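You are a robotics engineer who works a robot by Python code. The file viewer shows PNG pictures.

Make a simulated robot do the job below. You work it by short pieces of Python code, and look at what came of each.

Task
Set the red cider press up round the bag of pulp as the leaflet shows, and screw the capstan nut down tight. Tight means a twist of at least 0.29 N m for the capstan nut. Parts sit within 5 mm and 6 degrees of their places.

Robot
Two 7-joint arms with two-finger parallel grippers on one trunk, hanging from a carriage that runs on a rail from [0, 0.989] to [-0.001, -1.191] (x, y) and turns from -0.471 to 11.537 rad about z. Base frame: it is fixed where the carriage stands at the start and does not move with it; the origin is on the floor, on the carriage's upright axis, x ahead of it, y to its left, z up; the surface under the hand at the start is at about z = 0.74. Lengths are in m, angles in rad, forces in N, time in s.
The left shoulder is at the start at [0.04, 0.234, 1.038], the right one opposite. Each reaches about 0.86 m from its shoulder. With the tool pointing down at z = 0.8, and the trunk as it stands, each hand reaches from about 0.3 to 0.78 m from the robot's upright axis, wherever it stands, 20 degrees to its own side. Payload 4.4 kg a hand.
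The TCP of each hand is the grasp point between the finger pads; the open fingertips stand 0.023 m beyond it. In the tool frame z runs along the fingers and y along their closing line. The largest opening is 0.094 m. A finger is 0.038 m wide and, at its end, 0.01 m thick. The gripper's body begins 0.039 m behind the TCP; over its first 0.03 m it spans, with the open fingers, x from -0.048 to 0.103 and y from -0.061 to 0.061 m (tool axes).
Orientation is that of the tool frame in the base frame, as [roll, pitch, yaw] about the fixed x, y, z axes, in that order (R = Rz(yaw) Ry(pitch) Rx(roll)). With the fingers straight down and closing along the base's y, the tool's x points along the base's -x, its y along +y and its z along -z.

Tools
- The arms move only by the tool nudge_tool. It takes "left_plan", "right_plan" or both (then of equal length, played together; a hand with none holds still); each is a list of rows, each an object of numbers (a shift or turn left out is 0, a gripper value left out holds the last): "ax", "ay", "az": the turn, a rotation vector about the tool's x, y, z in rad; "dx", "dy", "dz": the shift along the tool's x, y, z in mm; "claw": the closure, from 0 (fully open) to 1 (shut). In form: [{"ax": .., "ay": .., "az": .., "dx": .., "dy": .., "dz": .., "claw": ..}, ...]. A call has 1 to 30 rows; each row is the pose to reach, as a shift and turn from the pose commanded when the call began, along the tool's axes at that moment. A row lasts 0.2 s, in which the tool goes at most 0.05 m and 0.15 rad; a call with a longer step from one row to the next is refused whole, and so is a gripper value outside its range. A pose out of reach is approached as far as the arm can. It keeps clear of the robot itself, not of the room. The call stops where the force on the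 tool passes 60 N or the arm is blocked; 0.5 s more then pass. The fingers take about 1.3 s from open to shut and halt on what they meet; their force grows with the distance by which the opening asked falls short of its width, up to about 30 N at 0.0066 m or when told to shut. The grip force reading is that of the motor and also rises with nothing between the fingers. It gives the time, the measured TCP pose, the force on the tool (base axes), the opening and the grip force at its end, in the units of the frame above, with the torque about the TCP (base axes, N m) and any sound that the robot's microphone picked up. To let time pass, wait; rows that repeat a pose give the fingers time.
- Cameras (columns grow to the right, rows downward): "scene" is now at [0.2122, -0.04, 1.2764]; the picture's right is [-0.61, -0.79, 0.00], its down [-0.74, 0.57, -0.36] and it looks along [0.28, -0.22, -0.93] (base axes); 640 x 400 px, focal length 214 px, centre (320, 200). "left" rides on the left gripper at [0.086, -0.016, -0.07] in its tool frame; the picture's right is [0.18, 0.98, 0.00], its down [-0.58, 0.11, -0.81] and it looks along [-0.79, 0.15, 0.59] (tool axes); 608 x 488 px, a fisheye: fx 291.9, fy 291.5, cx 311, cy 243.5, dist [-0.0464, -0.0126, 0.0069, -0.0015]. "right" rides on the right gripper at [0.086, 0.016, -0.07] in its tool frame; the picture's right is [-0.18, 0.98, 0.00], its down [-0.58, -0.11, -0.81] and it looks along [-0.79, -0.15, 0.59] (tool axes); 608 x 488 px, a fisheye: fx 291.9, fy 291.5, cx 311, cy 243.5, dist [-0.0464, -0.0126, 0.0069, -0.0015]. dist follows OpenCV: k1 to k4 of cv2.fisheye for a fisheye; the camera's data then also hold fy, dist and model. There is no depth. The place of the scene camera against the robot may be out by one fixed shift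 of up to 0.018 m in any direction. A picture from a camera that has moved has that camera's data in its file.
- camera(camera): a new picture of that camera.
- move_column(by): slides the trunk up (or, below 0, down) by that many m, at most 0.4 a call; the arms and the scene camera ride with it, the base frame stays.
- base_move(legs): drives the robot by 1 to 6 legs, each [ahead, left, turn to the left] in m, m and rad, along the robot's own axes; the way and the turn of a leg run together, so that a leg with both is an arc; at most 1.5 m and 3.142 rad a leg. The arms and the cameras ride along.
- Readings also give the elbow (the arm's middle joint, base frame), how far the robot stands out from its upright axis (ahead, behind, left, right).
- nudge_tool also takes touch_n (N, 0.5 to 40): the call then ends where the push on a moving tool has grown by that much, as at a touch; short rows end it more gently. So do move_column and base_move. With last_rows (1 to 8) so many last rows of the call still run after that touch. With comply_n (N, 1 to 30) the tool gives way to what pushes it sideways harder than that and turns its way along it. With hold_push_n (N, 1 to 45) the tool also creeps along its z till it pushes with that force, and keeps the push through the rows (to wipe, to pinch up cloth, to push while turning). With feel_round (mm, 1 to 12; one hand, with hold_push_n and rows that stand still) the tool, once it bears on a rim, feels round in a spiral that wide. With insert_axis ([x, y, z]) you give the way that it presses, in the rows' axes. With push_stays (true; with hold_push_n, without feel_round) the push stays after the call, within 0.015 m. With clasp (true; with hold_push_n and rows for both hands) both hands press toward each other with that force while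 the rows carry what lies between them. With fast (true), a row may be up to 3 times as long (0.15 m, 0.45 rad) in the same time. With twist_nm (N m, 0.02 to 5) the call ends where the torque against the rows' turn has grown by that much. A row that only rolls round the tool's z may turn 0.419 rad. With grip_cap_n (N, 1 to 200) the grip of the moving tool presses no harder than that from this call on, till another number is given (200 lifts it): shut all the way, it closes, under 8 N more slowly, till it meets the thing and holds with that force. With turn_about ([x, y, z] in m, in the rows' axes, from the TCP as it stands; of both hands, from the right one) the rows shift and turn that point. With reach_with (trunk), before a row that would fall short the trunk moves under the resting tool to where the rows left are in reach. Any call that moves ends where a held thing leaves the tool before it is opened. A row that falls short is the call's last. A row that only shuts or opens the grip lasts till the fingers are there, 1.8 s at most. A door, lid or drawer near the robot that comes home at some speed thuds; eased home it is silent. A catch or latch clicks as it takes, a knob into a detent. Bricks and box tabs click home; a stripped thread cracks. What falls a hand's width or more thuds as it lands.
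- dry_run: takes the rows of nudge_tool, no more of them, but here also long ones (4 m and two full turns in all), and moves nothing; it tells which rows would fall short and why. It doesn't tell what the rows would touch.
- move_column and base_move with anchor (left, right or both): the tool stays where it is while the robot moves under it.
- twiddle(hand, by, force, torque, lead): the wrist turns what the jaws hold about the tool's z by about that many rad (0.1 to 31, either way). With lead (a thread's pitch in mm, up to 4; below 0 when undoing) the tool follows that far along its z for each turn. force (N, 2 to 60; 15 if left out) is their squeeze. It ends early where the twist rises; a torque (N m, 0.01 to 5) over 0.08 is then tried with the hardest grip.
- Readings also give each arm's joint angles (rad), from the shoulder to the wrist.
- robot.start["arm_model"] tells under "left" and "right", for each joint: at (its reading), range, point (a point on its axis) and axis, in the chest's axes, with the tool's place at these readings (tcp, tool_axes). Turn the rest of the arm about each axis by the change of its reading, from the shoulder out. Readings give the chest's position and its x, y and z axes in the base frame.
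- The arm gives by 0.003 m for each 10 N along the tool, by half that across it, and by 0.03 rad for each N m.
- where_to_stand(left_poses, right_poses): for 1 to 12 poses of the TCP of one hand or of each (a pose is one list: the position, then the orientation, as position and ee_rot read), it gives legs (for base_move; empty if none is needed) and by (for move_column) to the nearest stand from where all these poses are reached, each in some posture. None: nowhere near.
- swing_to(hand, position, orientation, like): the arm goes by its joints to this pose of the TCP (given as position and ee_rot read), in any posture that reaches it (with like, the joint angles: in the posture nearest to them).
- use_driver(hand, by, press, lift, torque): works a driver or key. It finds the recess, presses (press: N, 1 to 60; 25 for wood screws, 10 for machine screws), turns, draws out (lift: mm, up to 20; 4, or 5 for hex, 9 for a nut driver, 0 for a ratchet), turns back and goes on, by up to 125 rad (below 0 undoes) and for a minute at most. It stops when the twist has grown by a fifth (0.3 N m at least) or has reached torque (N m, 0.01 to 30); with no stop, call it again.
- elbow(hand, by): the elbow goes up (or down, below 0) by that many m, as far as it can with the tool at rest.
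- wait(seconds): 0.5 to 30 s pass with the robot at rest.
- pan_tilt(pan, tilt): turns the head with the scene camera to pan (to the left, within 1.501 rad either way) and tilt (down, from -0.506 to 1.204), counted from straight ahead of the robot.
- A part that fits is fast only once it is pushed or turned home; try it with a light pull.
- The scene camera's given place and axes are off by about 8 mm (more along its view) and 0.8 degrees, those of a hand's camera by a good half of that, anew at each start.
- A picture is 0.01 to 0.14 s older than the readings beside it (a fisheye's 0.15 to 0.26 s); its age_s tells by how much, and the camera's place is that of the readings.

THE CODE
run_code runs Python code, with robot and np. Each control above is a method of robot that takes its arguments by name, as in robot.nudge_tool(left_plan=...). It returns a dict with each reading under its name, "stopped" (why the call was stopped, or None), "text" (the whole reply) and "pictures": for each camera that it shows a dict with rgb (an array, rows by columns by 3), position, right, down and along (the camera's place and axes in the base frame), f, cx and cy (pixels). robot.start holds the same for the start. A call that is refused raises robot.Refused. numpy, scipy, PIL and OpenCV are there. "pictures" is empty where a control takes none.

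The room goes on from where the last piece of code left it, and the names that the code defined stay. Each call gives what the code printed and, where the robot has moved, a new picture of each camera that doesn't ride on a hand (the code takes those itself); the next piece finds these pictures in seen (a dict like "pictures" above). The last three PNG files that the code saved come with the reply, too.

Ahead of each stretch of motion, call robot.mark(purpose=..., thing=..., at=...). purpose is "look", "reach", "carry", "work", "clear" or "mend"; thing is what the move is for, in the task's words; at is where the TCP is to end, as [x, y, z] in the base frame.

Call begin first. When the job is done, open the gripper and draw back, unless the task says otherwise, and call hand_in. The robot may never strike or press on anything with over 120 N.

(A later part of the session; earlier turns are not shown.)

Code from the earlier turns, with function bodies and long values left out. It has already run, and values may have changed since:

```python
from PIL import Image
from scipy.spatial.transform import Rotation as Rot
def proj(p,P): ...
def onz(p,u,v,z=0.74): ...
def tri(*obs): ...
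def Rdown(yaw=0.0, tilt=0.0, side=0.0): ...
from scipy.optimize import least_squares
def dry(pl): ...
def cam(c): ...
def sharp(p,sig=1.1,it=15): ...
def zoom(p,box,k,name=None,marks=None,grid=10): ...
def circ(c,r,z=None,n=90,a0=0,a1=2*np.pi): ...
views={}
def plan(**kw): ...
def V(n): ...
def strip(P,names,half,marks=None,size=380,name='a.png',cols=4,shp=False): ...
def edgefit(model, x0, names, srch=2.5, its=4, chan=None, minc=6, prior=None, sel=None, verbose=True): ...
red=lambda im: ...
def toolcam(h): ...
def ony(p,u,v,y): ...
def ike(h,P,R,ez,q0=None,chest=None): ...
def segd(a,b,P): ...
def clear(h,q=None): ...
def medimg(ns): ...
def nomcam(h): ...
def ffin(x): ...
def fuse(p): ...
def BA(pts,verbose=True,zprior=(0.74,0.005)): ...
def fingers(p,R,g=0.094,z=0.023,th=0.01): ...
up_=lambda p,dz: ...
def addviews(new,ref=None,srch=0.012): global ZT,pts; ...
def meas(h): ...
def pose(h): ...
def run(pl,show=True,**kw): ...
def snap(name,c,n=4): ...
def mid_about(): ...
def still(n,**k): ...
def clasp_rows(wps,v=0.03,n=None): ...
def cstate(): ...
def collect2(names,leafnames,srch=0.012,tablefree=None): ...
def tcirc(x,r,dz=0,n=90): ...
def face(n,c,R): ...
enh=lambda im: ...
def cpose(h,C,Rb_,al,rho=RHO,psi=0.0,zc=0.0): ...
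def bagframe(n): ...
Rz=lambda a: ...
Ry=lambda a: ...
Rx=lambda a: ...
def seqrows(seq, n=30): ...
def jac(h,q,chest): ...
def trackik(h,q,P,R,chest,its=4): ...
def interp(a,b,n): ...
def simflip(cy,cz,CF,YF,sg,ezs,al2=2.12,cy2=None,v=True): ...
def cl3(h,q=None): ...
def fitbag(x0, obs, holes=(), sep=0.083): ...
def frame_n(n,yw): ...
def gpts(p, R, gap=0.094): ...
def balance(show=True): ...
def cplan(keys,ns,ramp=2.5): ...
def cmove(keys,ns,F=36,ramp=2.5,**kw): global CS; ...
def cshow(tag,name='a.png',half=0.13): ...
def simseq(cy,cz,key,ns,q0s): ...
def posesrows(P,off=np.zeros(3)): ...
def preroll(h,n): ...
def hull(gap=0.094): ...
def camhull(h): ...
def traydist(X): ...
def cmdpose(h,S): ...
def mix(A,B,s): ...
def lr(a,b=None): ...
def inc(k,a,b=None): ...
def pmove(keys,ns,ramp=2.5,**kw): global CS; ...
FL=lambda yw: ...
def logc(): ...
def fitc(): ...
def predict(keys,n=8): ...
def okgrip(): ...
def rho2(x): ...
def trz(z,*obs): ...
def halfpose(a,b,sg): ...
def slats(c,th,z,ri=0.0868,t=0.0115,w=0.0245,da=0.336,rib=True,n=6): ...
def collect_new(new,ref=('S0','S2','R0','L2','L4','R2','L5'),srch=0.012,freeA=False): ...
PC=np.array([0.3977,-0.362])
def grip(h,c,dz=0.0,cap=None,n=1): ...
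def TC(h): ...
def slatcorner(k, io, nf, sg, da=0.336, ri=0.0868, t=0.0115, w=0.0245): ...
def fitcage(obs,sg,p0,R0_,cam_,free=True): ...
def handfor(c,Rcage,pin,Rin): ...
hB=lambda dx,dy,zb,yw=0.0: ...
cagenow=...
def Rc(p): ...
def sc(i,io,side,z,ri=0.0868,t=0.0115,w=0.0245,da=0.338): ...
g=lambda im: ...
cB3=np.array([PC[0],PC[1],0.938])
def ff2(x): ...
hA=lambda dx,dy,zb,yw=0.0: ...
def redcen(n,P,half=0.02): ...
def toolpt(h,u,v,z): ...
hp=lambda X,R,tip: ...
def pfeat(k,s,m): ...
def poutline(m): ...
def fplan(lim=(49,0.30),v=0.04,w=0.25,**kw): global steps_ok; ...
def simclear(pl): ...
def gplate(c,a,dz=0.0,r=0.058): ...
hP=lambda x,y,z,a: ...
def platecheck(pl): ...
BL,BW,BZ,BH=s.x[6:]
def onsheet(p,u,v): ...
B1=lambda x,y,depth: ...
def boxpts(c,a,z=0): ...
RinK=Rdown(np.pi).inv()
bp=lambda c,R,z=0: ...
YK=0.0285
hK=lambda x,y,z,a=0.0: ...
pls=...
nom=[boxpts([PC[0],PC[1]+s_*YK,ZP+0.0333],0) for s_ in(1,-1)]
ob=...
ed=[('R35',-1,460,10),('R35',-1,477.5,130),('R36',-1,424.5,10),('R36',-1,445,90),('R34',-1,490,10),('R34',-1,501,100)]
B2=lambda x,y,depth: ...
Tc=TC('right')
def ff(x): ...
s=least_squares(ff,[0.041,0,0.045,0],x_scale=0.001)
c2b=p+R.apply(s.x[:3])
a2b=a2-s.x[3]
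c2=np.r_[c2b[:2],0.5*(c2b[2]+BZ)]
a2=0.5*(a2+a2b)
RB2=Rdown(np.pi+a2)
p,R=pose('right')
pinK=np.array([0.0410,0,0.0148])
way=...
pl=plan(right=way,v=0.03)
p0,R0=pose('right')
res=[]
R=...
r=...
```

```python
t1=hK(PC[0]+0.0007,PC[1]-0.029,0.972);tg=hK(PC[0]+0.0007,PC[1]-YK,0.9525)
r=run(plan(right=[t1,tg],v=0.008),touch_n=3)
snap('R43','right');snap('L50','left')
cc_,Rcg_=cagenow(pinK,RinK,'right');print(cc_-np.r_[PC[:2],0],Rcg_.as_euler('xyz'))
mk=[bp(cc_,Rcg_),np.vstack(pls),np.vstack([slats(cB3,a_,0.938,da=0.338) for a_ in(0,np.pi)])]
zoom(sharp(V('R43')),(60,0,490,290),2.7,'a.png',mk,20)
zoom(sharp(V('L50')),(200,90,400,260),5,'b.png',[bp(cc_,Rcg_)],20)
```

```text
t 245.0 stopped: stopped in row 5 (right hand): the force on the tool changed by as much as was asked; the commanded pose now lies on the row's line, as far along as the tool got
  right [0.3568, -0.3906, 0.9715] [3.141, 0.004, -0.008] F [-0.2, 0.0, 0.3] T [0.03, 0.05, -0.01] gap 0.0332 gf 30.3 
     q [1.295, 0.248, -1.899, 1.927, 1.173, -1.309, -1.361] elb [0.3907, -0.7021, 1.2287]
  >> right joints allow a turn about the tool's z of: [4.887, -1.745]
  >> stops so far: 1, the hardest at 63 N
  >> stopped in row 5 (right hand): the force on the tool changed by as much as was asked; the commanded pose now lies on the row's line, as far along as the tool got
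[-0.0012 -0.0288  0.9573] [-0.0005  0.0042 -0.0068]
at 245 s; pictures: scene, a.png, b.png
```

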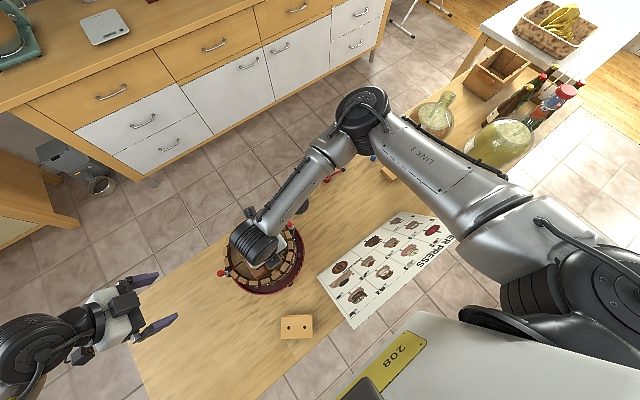

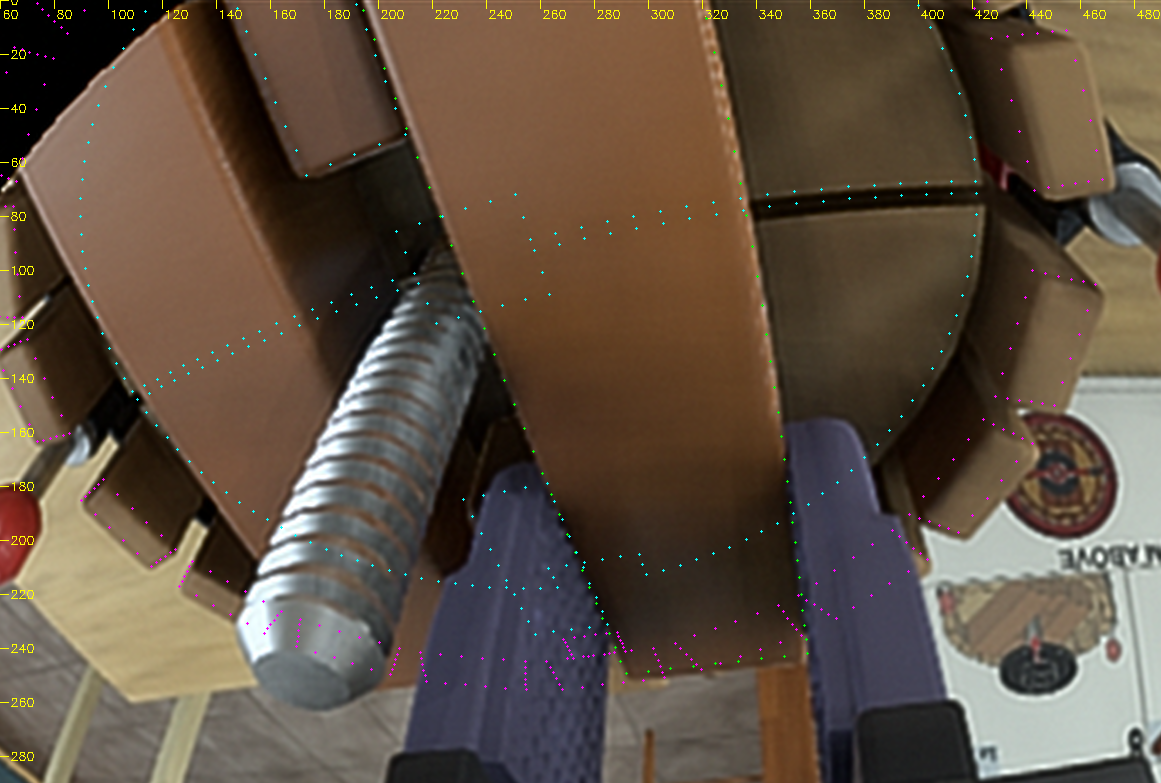

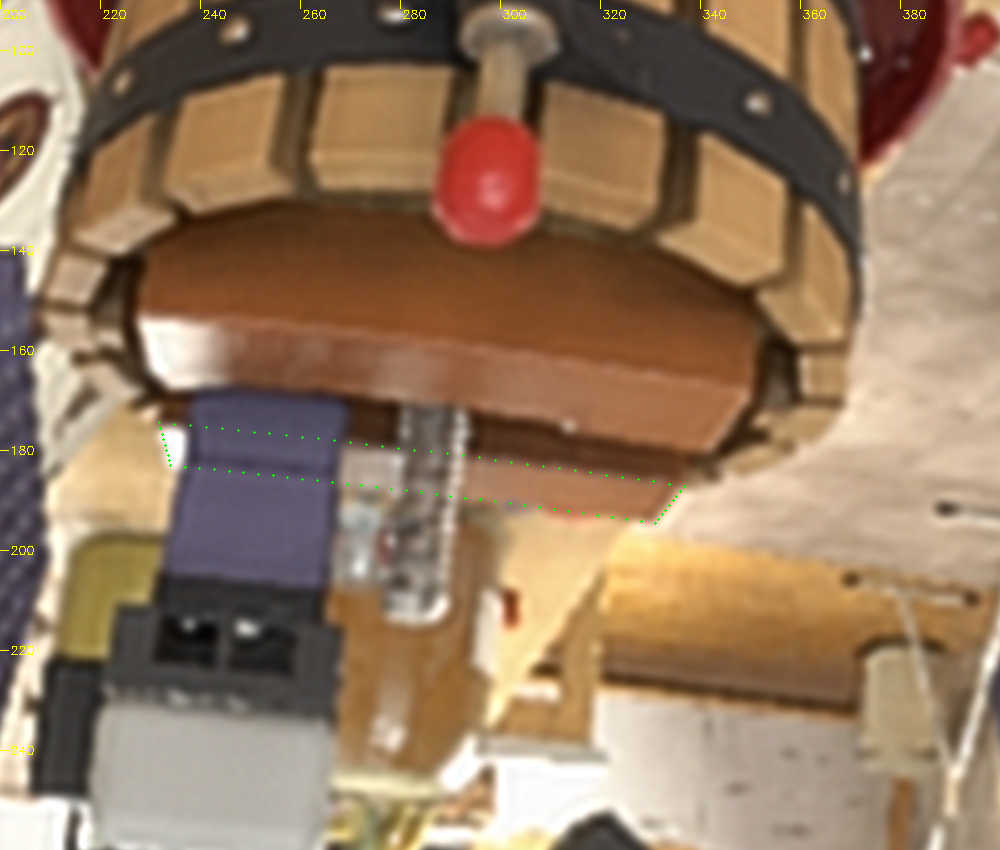

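```python
robot.mark(purpose='clear',thing='second block',at=list(pose('right')[0]+[0,0,0.05]))
r=grip('right',0.57,dz=-0.0007)
snap('R44','right');snap('L51','left')
zoom(sharp(V('R44')),(60,0,490,290),2.2,'c.png',[nom[1],np.vstack(pls)],20)
Dc=np.array([0.507,-0.555,0.755])
def visible_in(P,maxd=0.6,m=10):
    ok=[]
    for n in views:
        if 'c' in n: continue
        p_=V(n);u,v=proj(p_,P);D=P-p_['position'];h,w=p_['rgb'].shape[:2]
        if m<u<w-m and m<v<(h-m if n[0]=='S' else 270) and D@p_['along']>0 and np.linalg.norm(D)<maxd: ok.append((n,round(float(np.linalg.norm(D)),2)))
    return ok
print(visible_in(Dc));Nc=np.array([0.53,-0.71,0.76]);print(visible_in(Nc))
strip(Dc,['R27','R23','L43','L42','R15','S30','S15','L39'],0.06,None,size=380,name='a.png',shp=True)
```

```text
t 245.8 stopped: None
  right [0.3562, -0.3894, 0.9722] [3.141, 0.004, -0.008] F [-0.6, 0.6, 0.1] T [-0.02, -0.02, -0.01] gap 0.0405 gf 0.0 
     q [1.297, 0.248, -1.897, 1.929, 1.175, -1.311, -1.361] elb [0.3931, -0.703, 1.231]
  >> right joints allow a turn about the tool's z of: [4.887, -1.745]
  >> stops so far: 1, the hardest at 63 N
[('R0', 0.58), ('R2', 0.45), ('L4', 0.59), ('R3', 0.44), ('L5', 0.32), ('R4', 0.39), ('L6', 0.32), ('L7', 0.25), ('R5', 0.33), ('L8', 0.24), ('R6', 0.34), ('L9', 0.21), ('L10', 0.2), ('L11', 0.23), ('R9', 0.33), ('L12', 0.54), ('L13', 0.45), ('R11', 0.45), ('L14', 0.34), ('R12', 0.43), ('L15', 0.29), ('R13', 0.39), ('L16', 0.28), ('R14', 0.39), ('L17', 0.28), ('R15', 0.4), ('L18', 0.32), ('R16', 0.34), ('R17', 0.33), ('L23', 0.45), ('R18', 0.33), ('R19', 0.33), ('L24', 0.44), ('R20', 0.33), ('L25', 0.44), ('R21', 0.33), ('R22', 0.33), ('L28', 0.4), ('R23', 0.33), ('L29', 0.38), ('R24', 0.33), ('L32', 0.56), ('R25', 0.33), ('L33', 0.54), ('R26', 0.33), ('L34',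 0.51), ('R27', 0.33), ('R32', 0.29), ('L38', 0.43), ('L39', 0.4), ('L42', 0.36), ('L43', 0.33)]
[('R2', 0.41), ('R3', 0.41), ('L5', 0.42), ('R4', 0.33), ('L6', 0.42), ('L7', 0.37), ('R5', 0.27), ('L8', 0.35), ('R6', 0.27), ('R7', 0.24), ('R8', 0.24), ('L11', 0.34), ('R9', 0.26), ('L13', 0.53), ('L14', 0.43), ('R12', 0.37), ('L15', 0.38), ('R13', 0.32), ('L16', 0.37), ('R14', 0.31), ('L17', 0.37), ('R15', 0.31), ('L28', 0.52), ('L38', 0.52), ('L39', 0.5), ('L42', 0.46), ('L43', 0.44)]
at 246 s; pictures: scene, c.png, a.png
```

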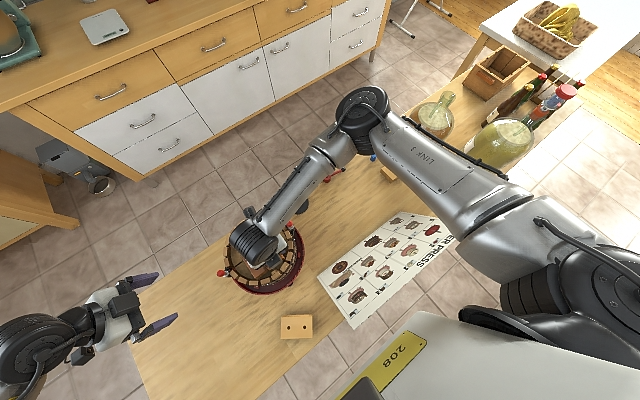

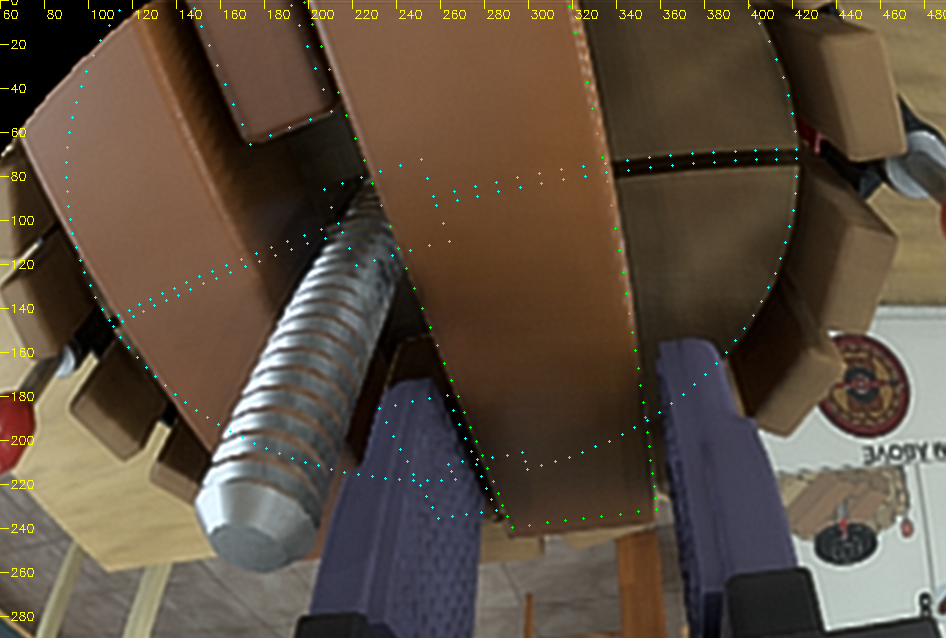

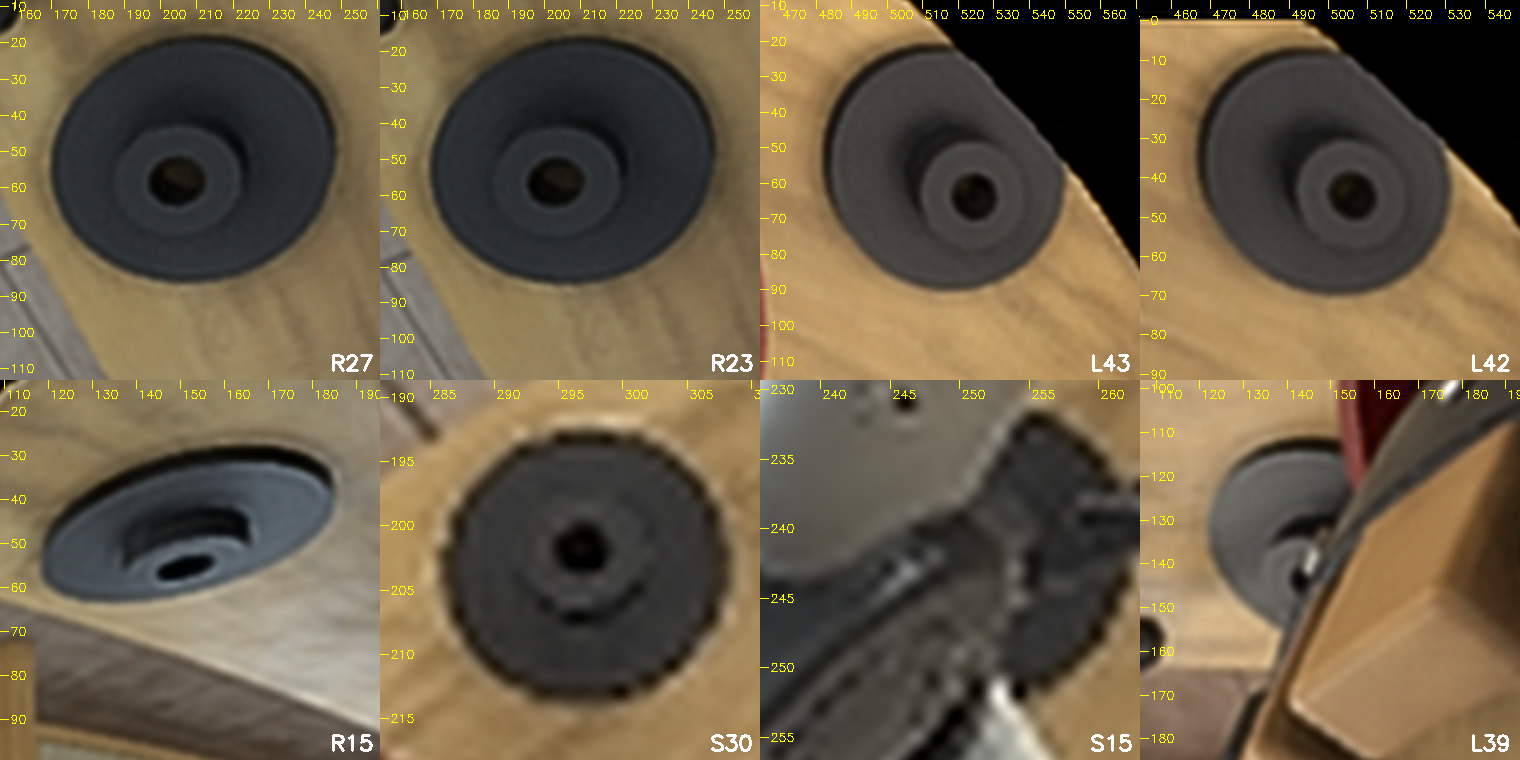

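```python
t=tri((V('R27'),203.7,58.7),(V('L43'),522.6,63.5),(V('L42'),505,44.5),(V('R15'),150.7,55.3),(V('S30'),296.8,201.8));print(t)
Dt=t[0]
mk=[circ(Dt,0.009,n=24),circ(Dt,0.019,n=40),circ(Dt,0.044,Dt[2]-0.013,n=60),circ(Dt,0.044,0.74,n=60),circ(Dt,0.019,Dt[2]-0.013,n=40)]
strip(Dt-[0,0,0.01],['R27','L43','R15','S30'],0.055,mk,size=500,name='a.png',cols=2,shp=True)
strip(Nc,['R15','R4','R5','L7','L14','L38','S30','S35','R2','L5','S15','S9'],0.11,None,size=380,name='b.png',shp=True)
```

```text
(array([ 0.5089, -0.5605,  0.7563]), [0.0012, 0.0004, 0.0002, 0.0027, 0.0016])
at 246 s; pictures: a.png, b.png
```

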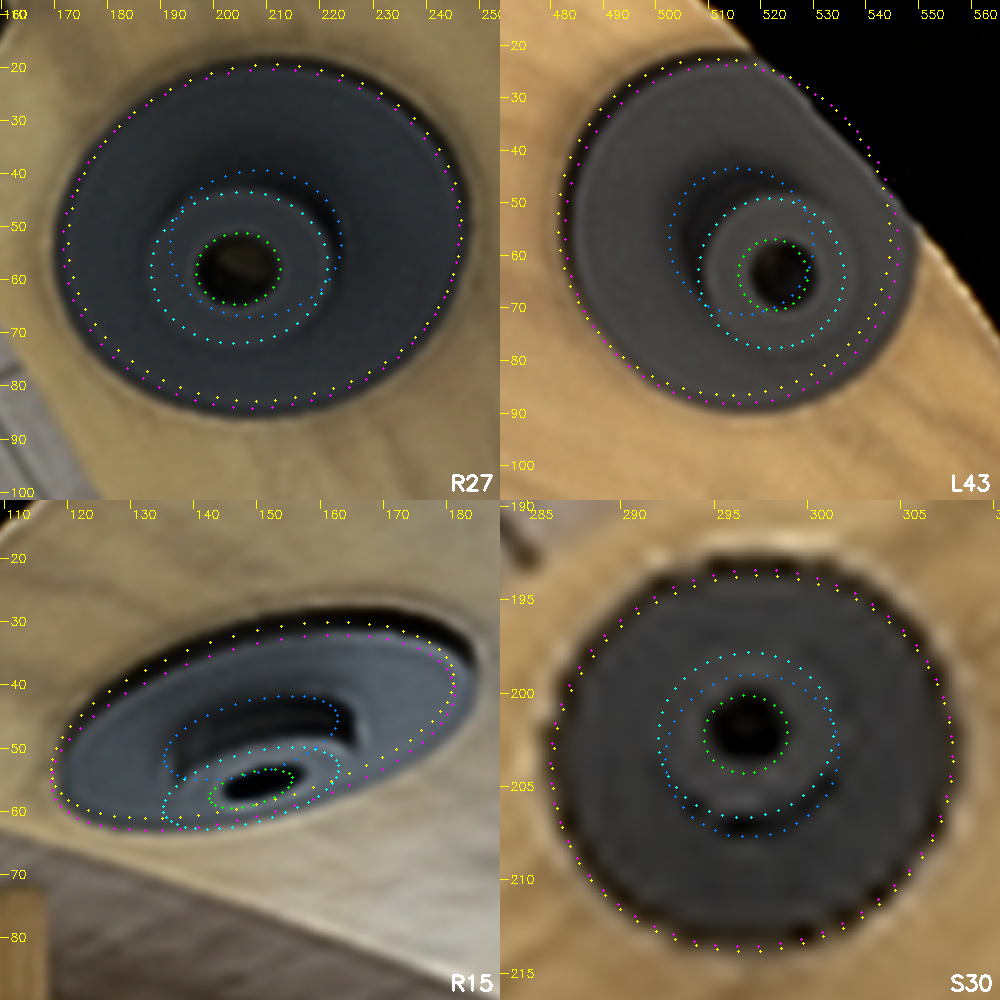

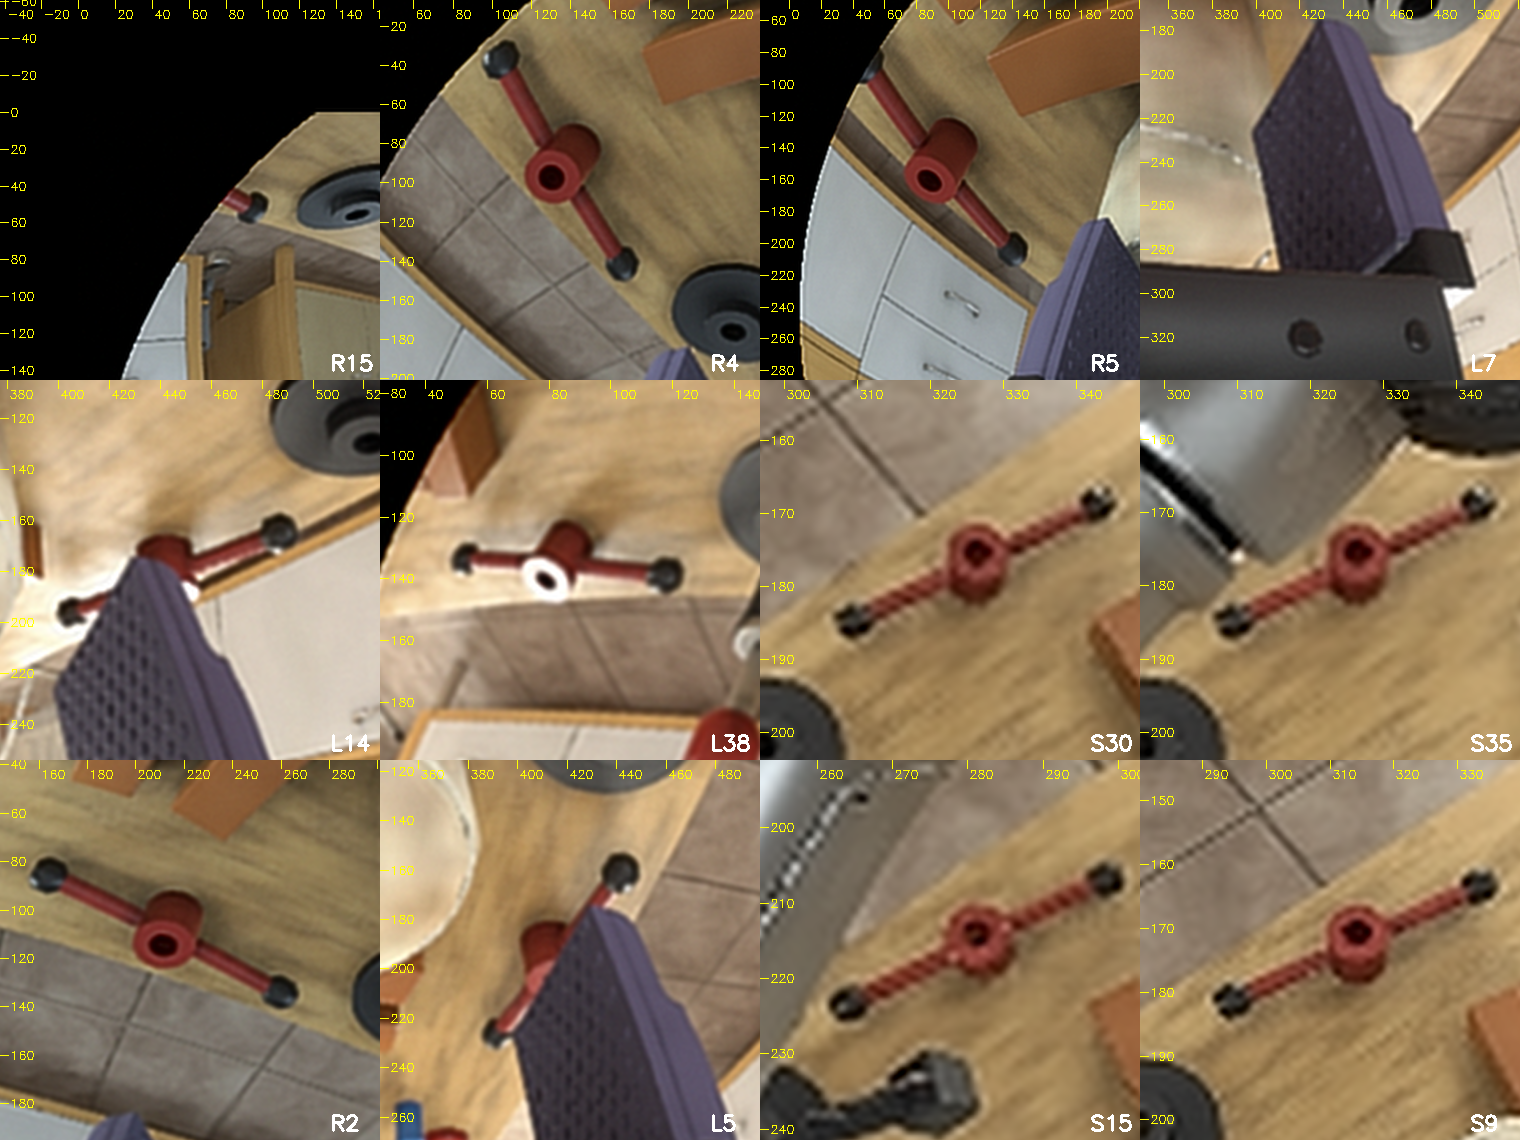

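```python
p,R=pose('right')
RD=Rdown(np.pi-0.4)
gD=np.array([0.509,-0.5605,0.7705])
way=[(p+[-0.001,0,0.045],R),(np.array([0.40,-0.50,1.025]),Rdown(np.pi-0.1)),(np.array([0.495,-0.565,0.90]),RD),(gD+[0,0,0.03],RD)]
pl=plan(right=way,v=0.035,claw={'right':0.38},clawspan=(0.3,0.7));simclear(pl)
if dry(pl):
    robot.mark(purpose='reach',thing='disc',at=list(gD))
    r=run(pl)
    snap('R45','right');snap('S38','scene');snap('L52','left')
    mk=[circ(Dt,0.009,n=24),circ(Dt,0.019,n=40),circ(Dt,0.0455,Dt[2]-0.012,n=60)]
    zoom(sharp(V('R45')),(190,40,440,270),4,'a.png',mk,20)
    zoom(V('S38'),(210,205,310,300),10,'c.png',nom,10)
```

```text
right clear [0.158 0.272 0.391] err 0.0 q [ 1.07  0.42 -1.9   1.24  1.24 -0.95 -1.73] elbow [ 0.346 -0.763  1.161]
14 rows: every row is in reach
t 249.1 stopped: None
  right [0.5129, -0.5598, 0.8014] [-3.138, -0.005, -0.4] F [-0.5, -0.8, -0.2] T [0.03, 0.02, -0.01] gap 0.0582 gf 0.0 
     q [1.063, 0.41, -1.883, 1.22, 1.236, -0.948, -1.751] elb [0.3432, -0.7619, 1.1583]
  >> right joints allow a turn about the tool's z of: [5.585, -1.222]
  >> stops so far: 1, the hardest at 63 N
at 249 s; pictures: scene, a.png, c.png
```

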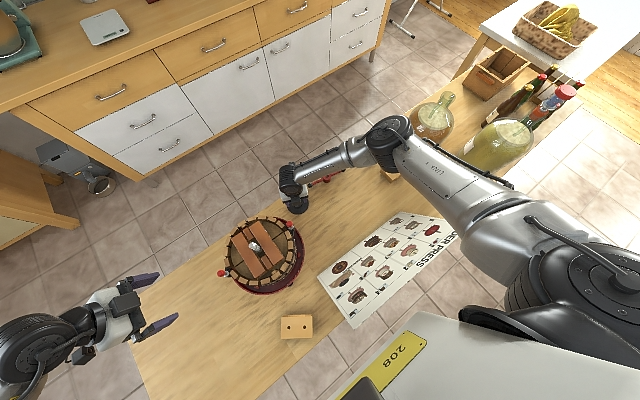

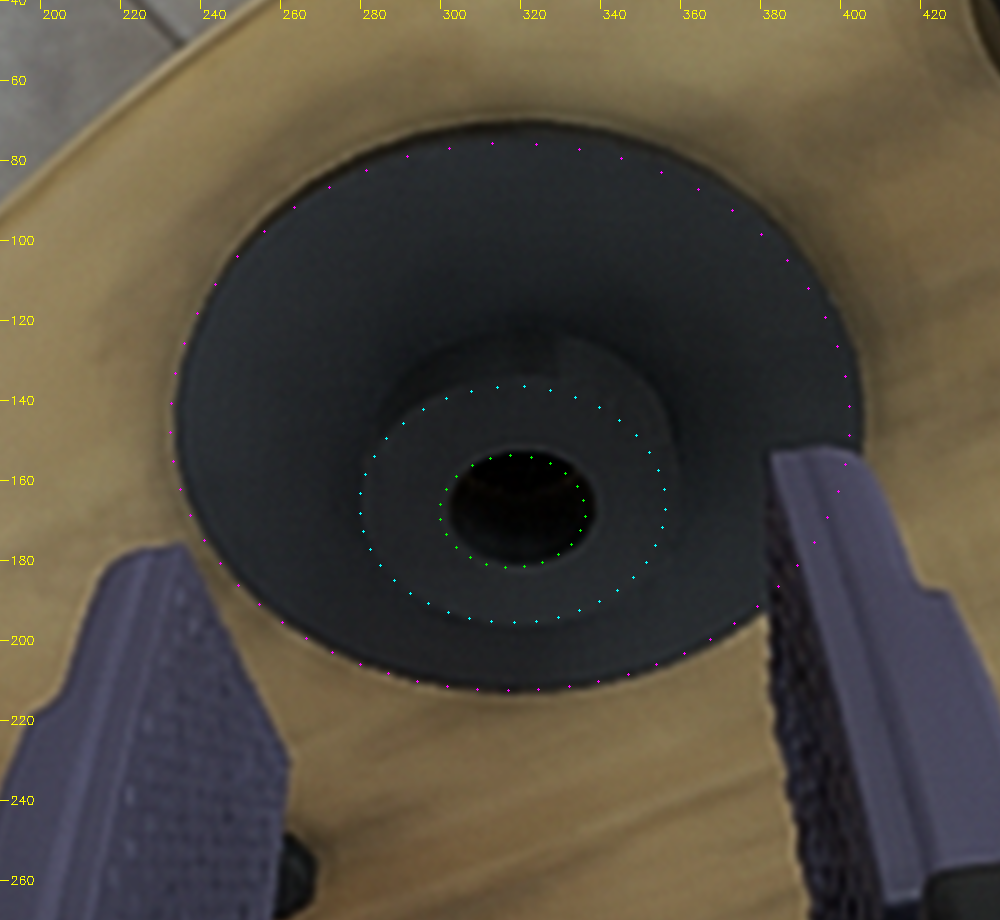

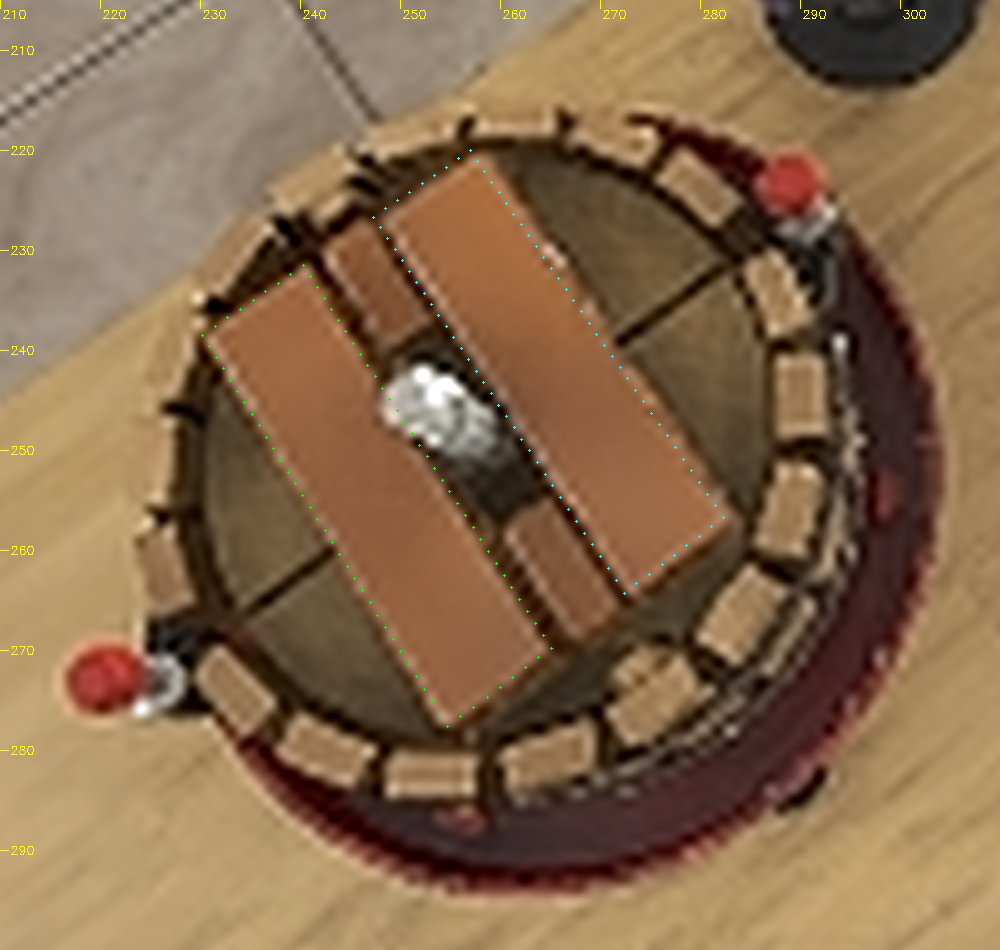

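```python
p,R=pose('right')
b_=toolpt('right',320.5,167,p[2]-0.757);print(b_,p+R.apply(b_))
gD=np.r_[(p+R.apply(b_))[:2],0.7705]
r=run(plan(right=[(gD,RD)],v=0.012),touch_n=4)
r=grip('right',1.0)
snap('R46','right')
p,R=pose('right')
zoom(sharp(V('R46')),(180,70,450,290),4,'a.png',[circ([p[0],p[1],0.757],0.009,n=24),circ([p[0],p[1],0.757],0.019,n=40)],20)
```

```text
[-0.0009  0.0027  0.044 ] [ 0.5084 -0.5625  0.757 ]
t 250.7 stopped: None
  right [0.5101, -0.5606, 0.7707] [-3.136, -0.005, -0.398] F [0.1, 0.5, 0.4] T [0.0, -0.02, -0.02] gap 0.0582 gf 0.0 
     q [1.007, 0.372, -1.878, 1.115, 1.237, -0.902, -1.801] elb [0.3397, -0.7477, 1.1429]
  >> right joints allow a turn about the tool's z of: [5.76, -1.222]
  >> stops so far: 1, the hardest at 63 N
t 252.1 stopped: None
  right [0.5101, -0.5606, 0.7708] [-3.14, -0.005, -0.399] F [0.1, 0.6, -0.1] T [-0.1, 0.01, 0.04] gap 0.0394 gf 29.9 
     q [1.007, 0.37, -1.878, 1.114, 1.239, -0.908, -1.801] elb [0.3385, -0.7463, 1.1422]
  >> right joints allow a turn about the tool's z of: [5.76, -1.222]
  >> stops so far: 1, the hardest at 63 N
at 252 s; pictures: scene, a.png
```

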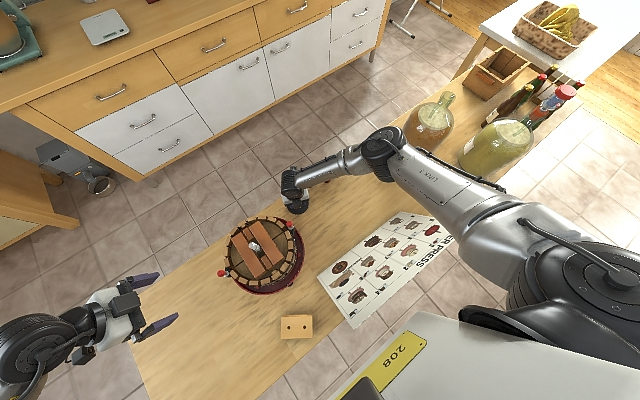

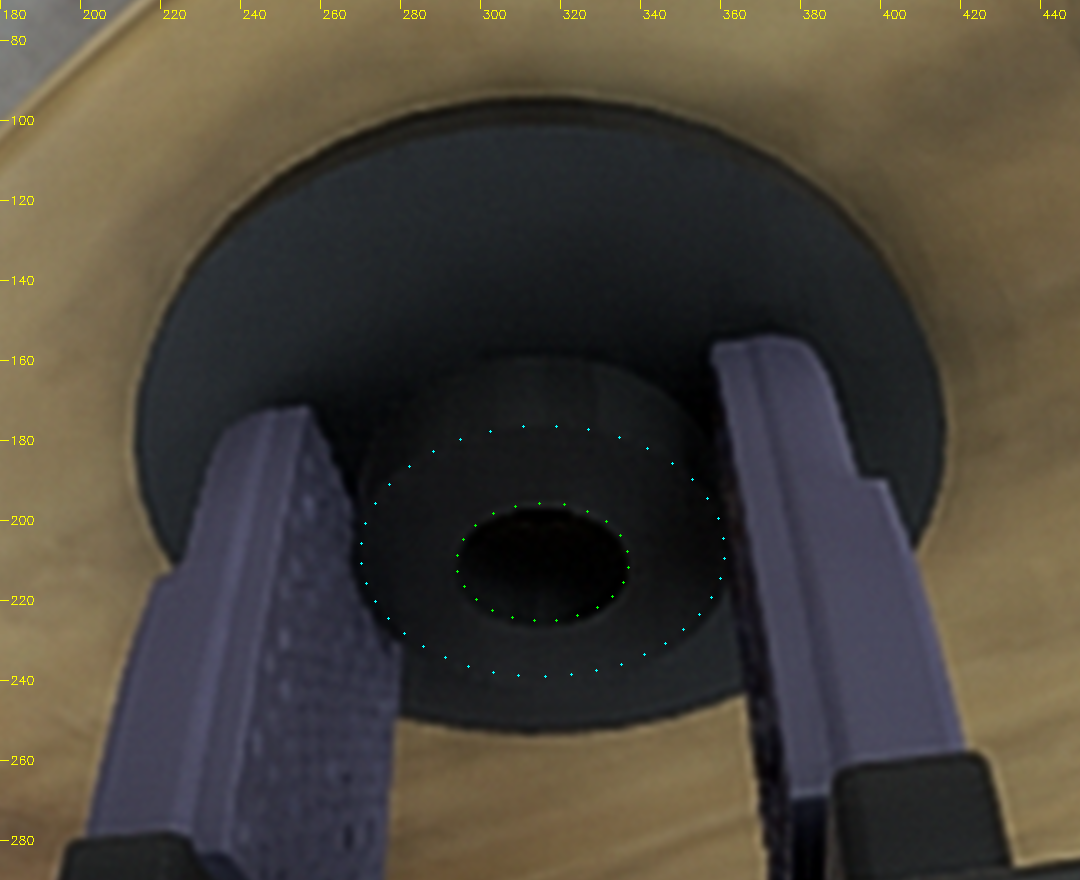

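```python
t=tri((V('R37'),393.5,163),(V('R38'),412.5,221),(V('R42'),190,198),(V('R43'),176.5,252.5),(V('S38'),250.3,244.2));print(t)
ST=t[0]
p,R=pose('right')
way=[(p+[0,0,0.05],R),(np.array([0.495,-0.545,0.96]),R),(np.array([0.455,-0.46,1.05]),R),(np.array([ST[0]+0.003,ST[1]-0.006,1.06]),RD),(np.array([ST[0],ST[1],1.043]),RD)]
pl=plan(right=way,v=0.03);simclear(pl)
p0,R0=pose('right');res=[]
for b in pl['right_plan']:
    P=p0+R0.apply(np.array([b['dx'],b['dy'],b['dz']])/1000)
    res.append([np.hypot(*(P[:2]-PC[:2]))-0.046,np.hypot(P[0]-PC[0],P[1]-PC[1]+0.113)-0.055,P[2]-0.032])
print(np.array(res).T.round(3))
if dry(pl):
    robot.mark(purpose='carry',thing='disc',at=[ST[0],ST[1],0.9835])
    r=run(pl)
    snap('R47','right');snap('L53','left');snap('S39','scene')
    p,R=pose('right')
    mk=[np.vstack([slats(cB3,a_,0.938,da=0.338) for a_ in(0,np.pi)]),np.vstack(nom),circ(p-[0,0,0.0137],0.009,n=24)]
    zoom(sharp(V('R47')),(110,0,520,290),2.8,'a.png',mk,20)
    zoom(sharp(V('L53')),(225,180,345,270),9,'b.png',[circ(p-[0,0,0.0315],0.0455,n=60),circ(ST,0.005,n=12),np.array([p-[0,0,0.0315]])],10)
```

```text
(array([ 0.3976, -0.3615,  1.0036]), [0.0008, 0.0009, 0.0011, 0.002, 0.0011])
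right clear [0.205 0.264 0.398] err 0.0 q [ 1.38  0.21 -1.76  1.86  1.32 -1.41 -1.05] elbow [ 0.405 -0.683  1.266]
[[ 0.183  0.183  0.183  0.18   0.175  0.169  0.161  0.147  0.124  0.097  0.069  0.038  0.001 -0.03  -0.043 -0.045]
 [ 0.087  0.087  0.086  0.084  0.079  0.072  0.065  0.052  0.034  0.016  0.005  0.004  0.021  0.045  0.056  0.059]
 [ 0.749  0.772  0.804  0.837  0.87   0.901  0.929  0.956  0.983  1.005  1.018  1.022  1.026  1.028  1.023  1.011]]
16 rows: every row is in reach
t 255.7 stopped: None
  right [0.3969, -0.3607, 1.0432] [3.141, 0.001, -0.401] F [0.3, -0.3, -3.3] T [0.0, -0.01, 0.05] gap 0.0394 gf 29.3 
     q [1.393, 0.197, -1.777, 1.85, 1.335, -1.391, -1.054] elb [0.4027, -0.6815, 1.2731]
  >> right joints allow a turn about the tool's z of: [4.363, -1.92]
  >> stops so far: 1, the hardest at 63 N
at 256 s; pictures: scene, a.png, b.png
```

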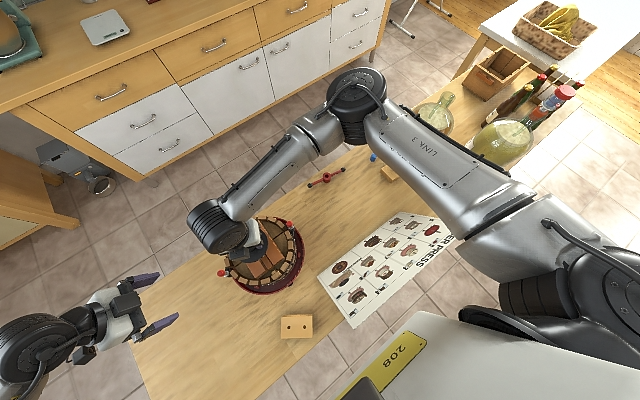

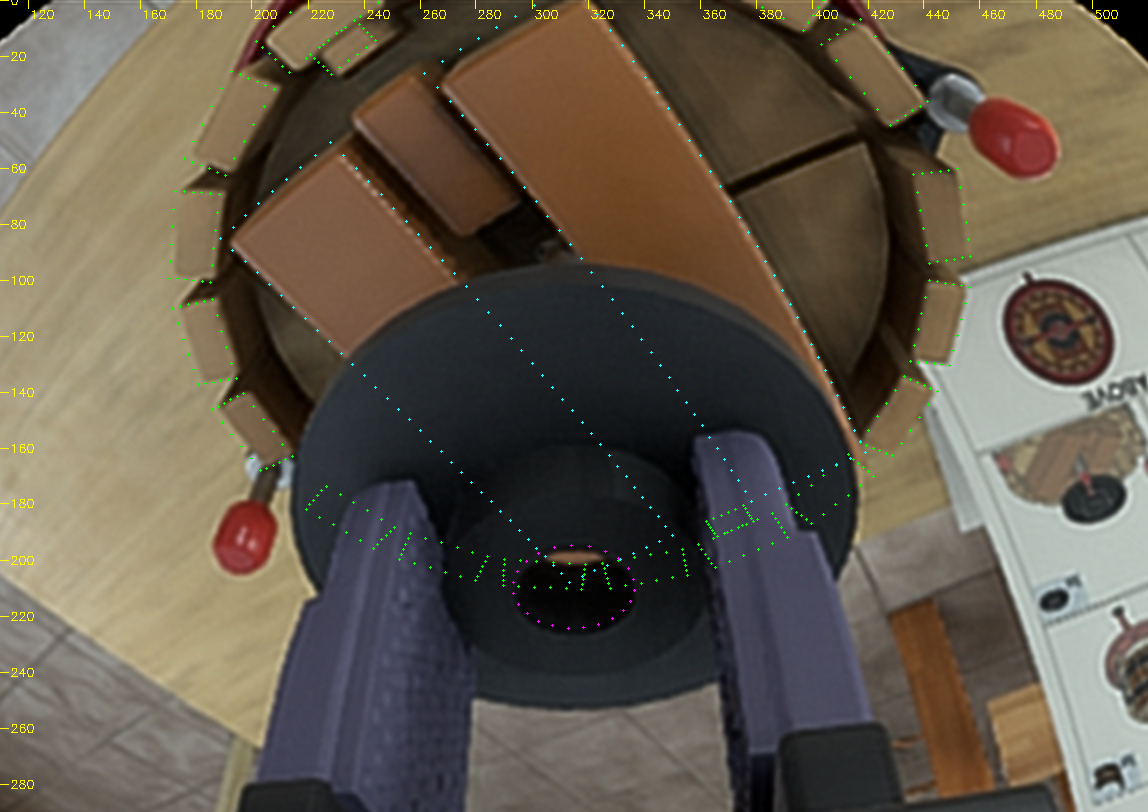

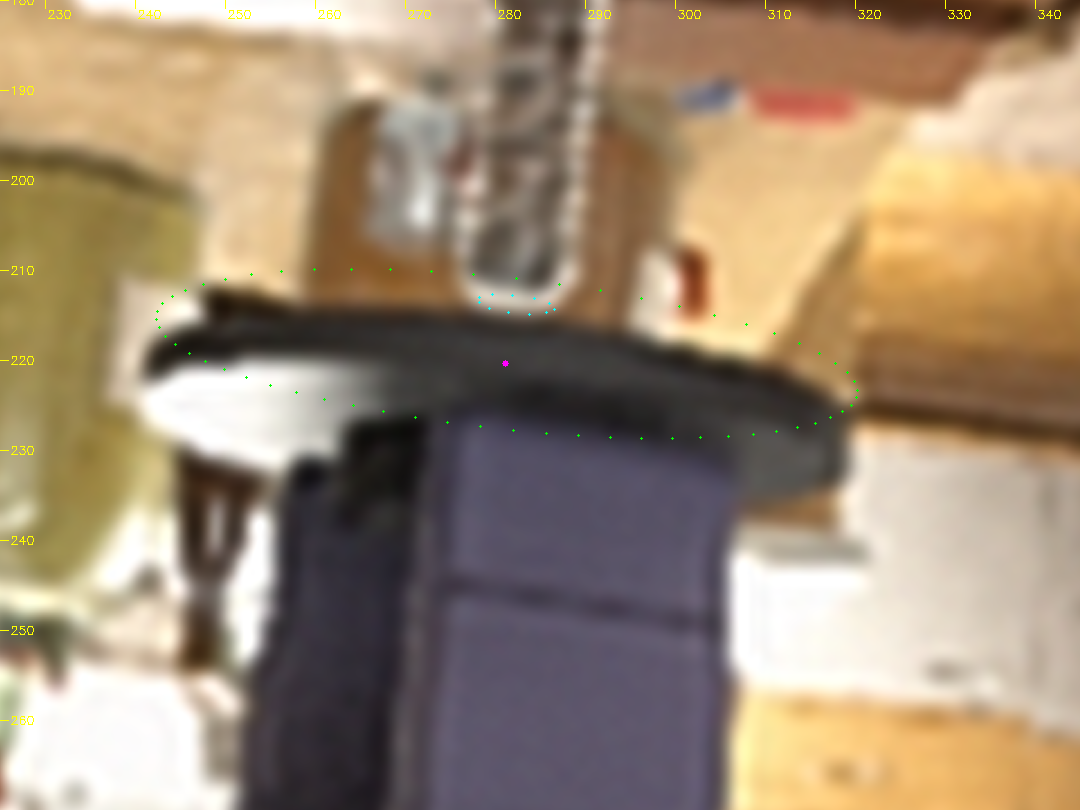

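```python
X=p+[0.0006,-0.0005,0]
r=run(plan(right=[(np.r_[X[:2],1.033],RD),(np.r_[X[:2],0.972],RD)],v=0.012),touch_n=6)
snap('R48','right');snap('L54','left')
p,R=pose('right')
zoom(sharp(V('R48')),(110,0,520,290),2.8,'a.png',None,20)
zoom(sharp(V('L54')),(215,130,365,250),7,'b.png',None,10)
```

```text
t 258.9 stopped: stopped in row 6 (right hand): the force on the tool changed by as much as was asked; the commanded pose now lies on the row's line, as far along as the tool got
  right [0.3983, -0.3609, 0.9857] [3.141, 0.001, -0.401] F [-0.2, 0.6, -3.2] T [0.0, -0.07, -0.03] gap 0.0394 gf 29.1 
     q [1.304, 0.183, -1.834, 1.773, 1.243, -1.328, -1.08] elb [0.3981, -0.6758, 1.2381]
  >> right joints allow a turn about the tool's z of: [4.538, -1.92]
  >> stops so far: 1, the hardest at 63 N
  >> stopped in row 6 (right hand): the force on the tool changed by as much as was asked; the commanded pose now lies on the row's line, as far along as the tool got
at 259 s; pictures: scene, a.png, b.png
```

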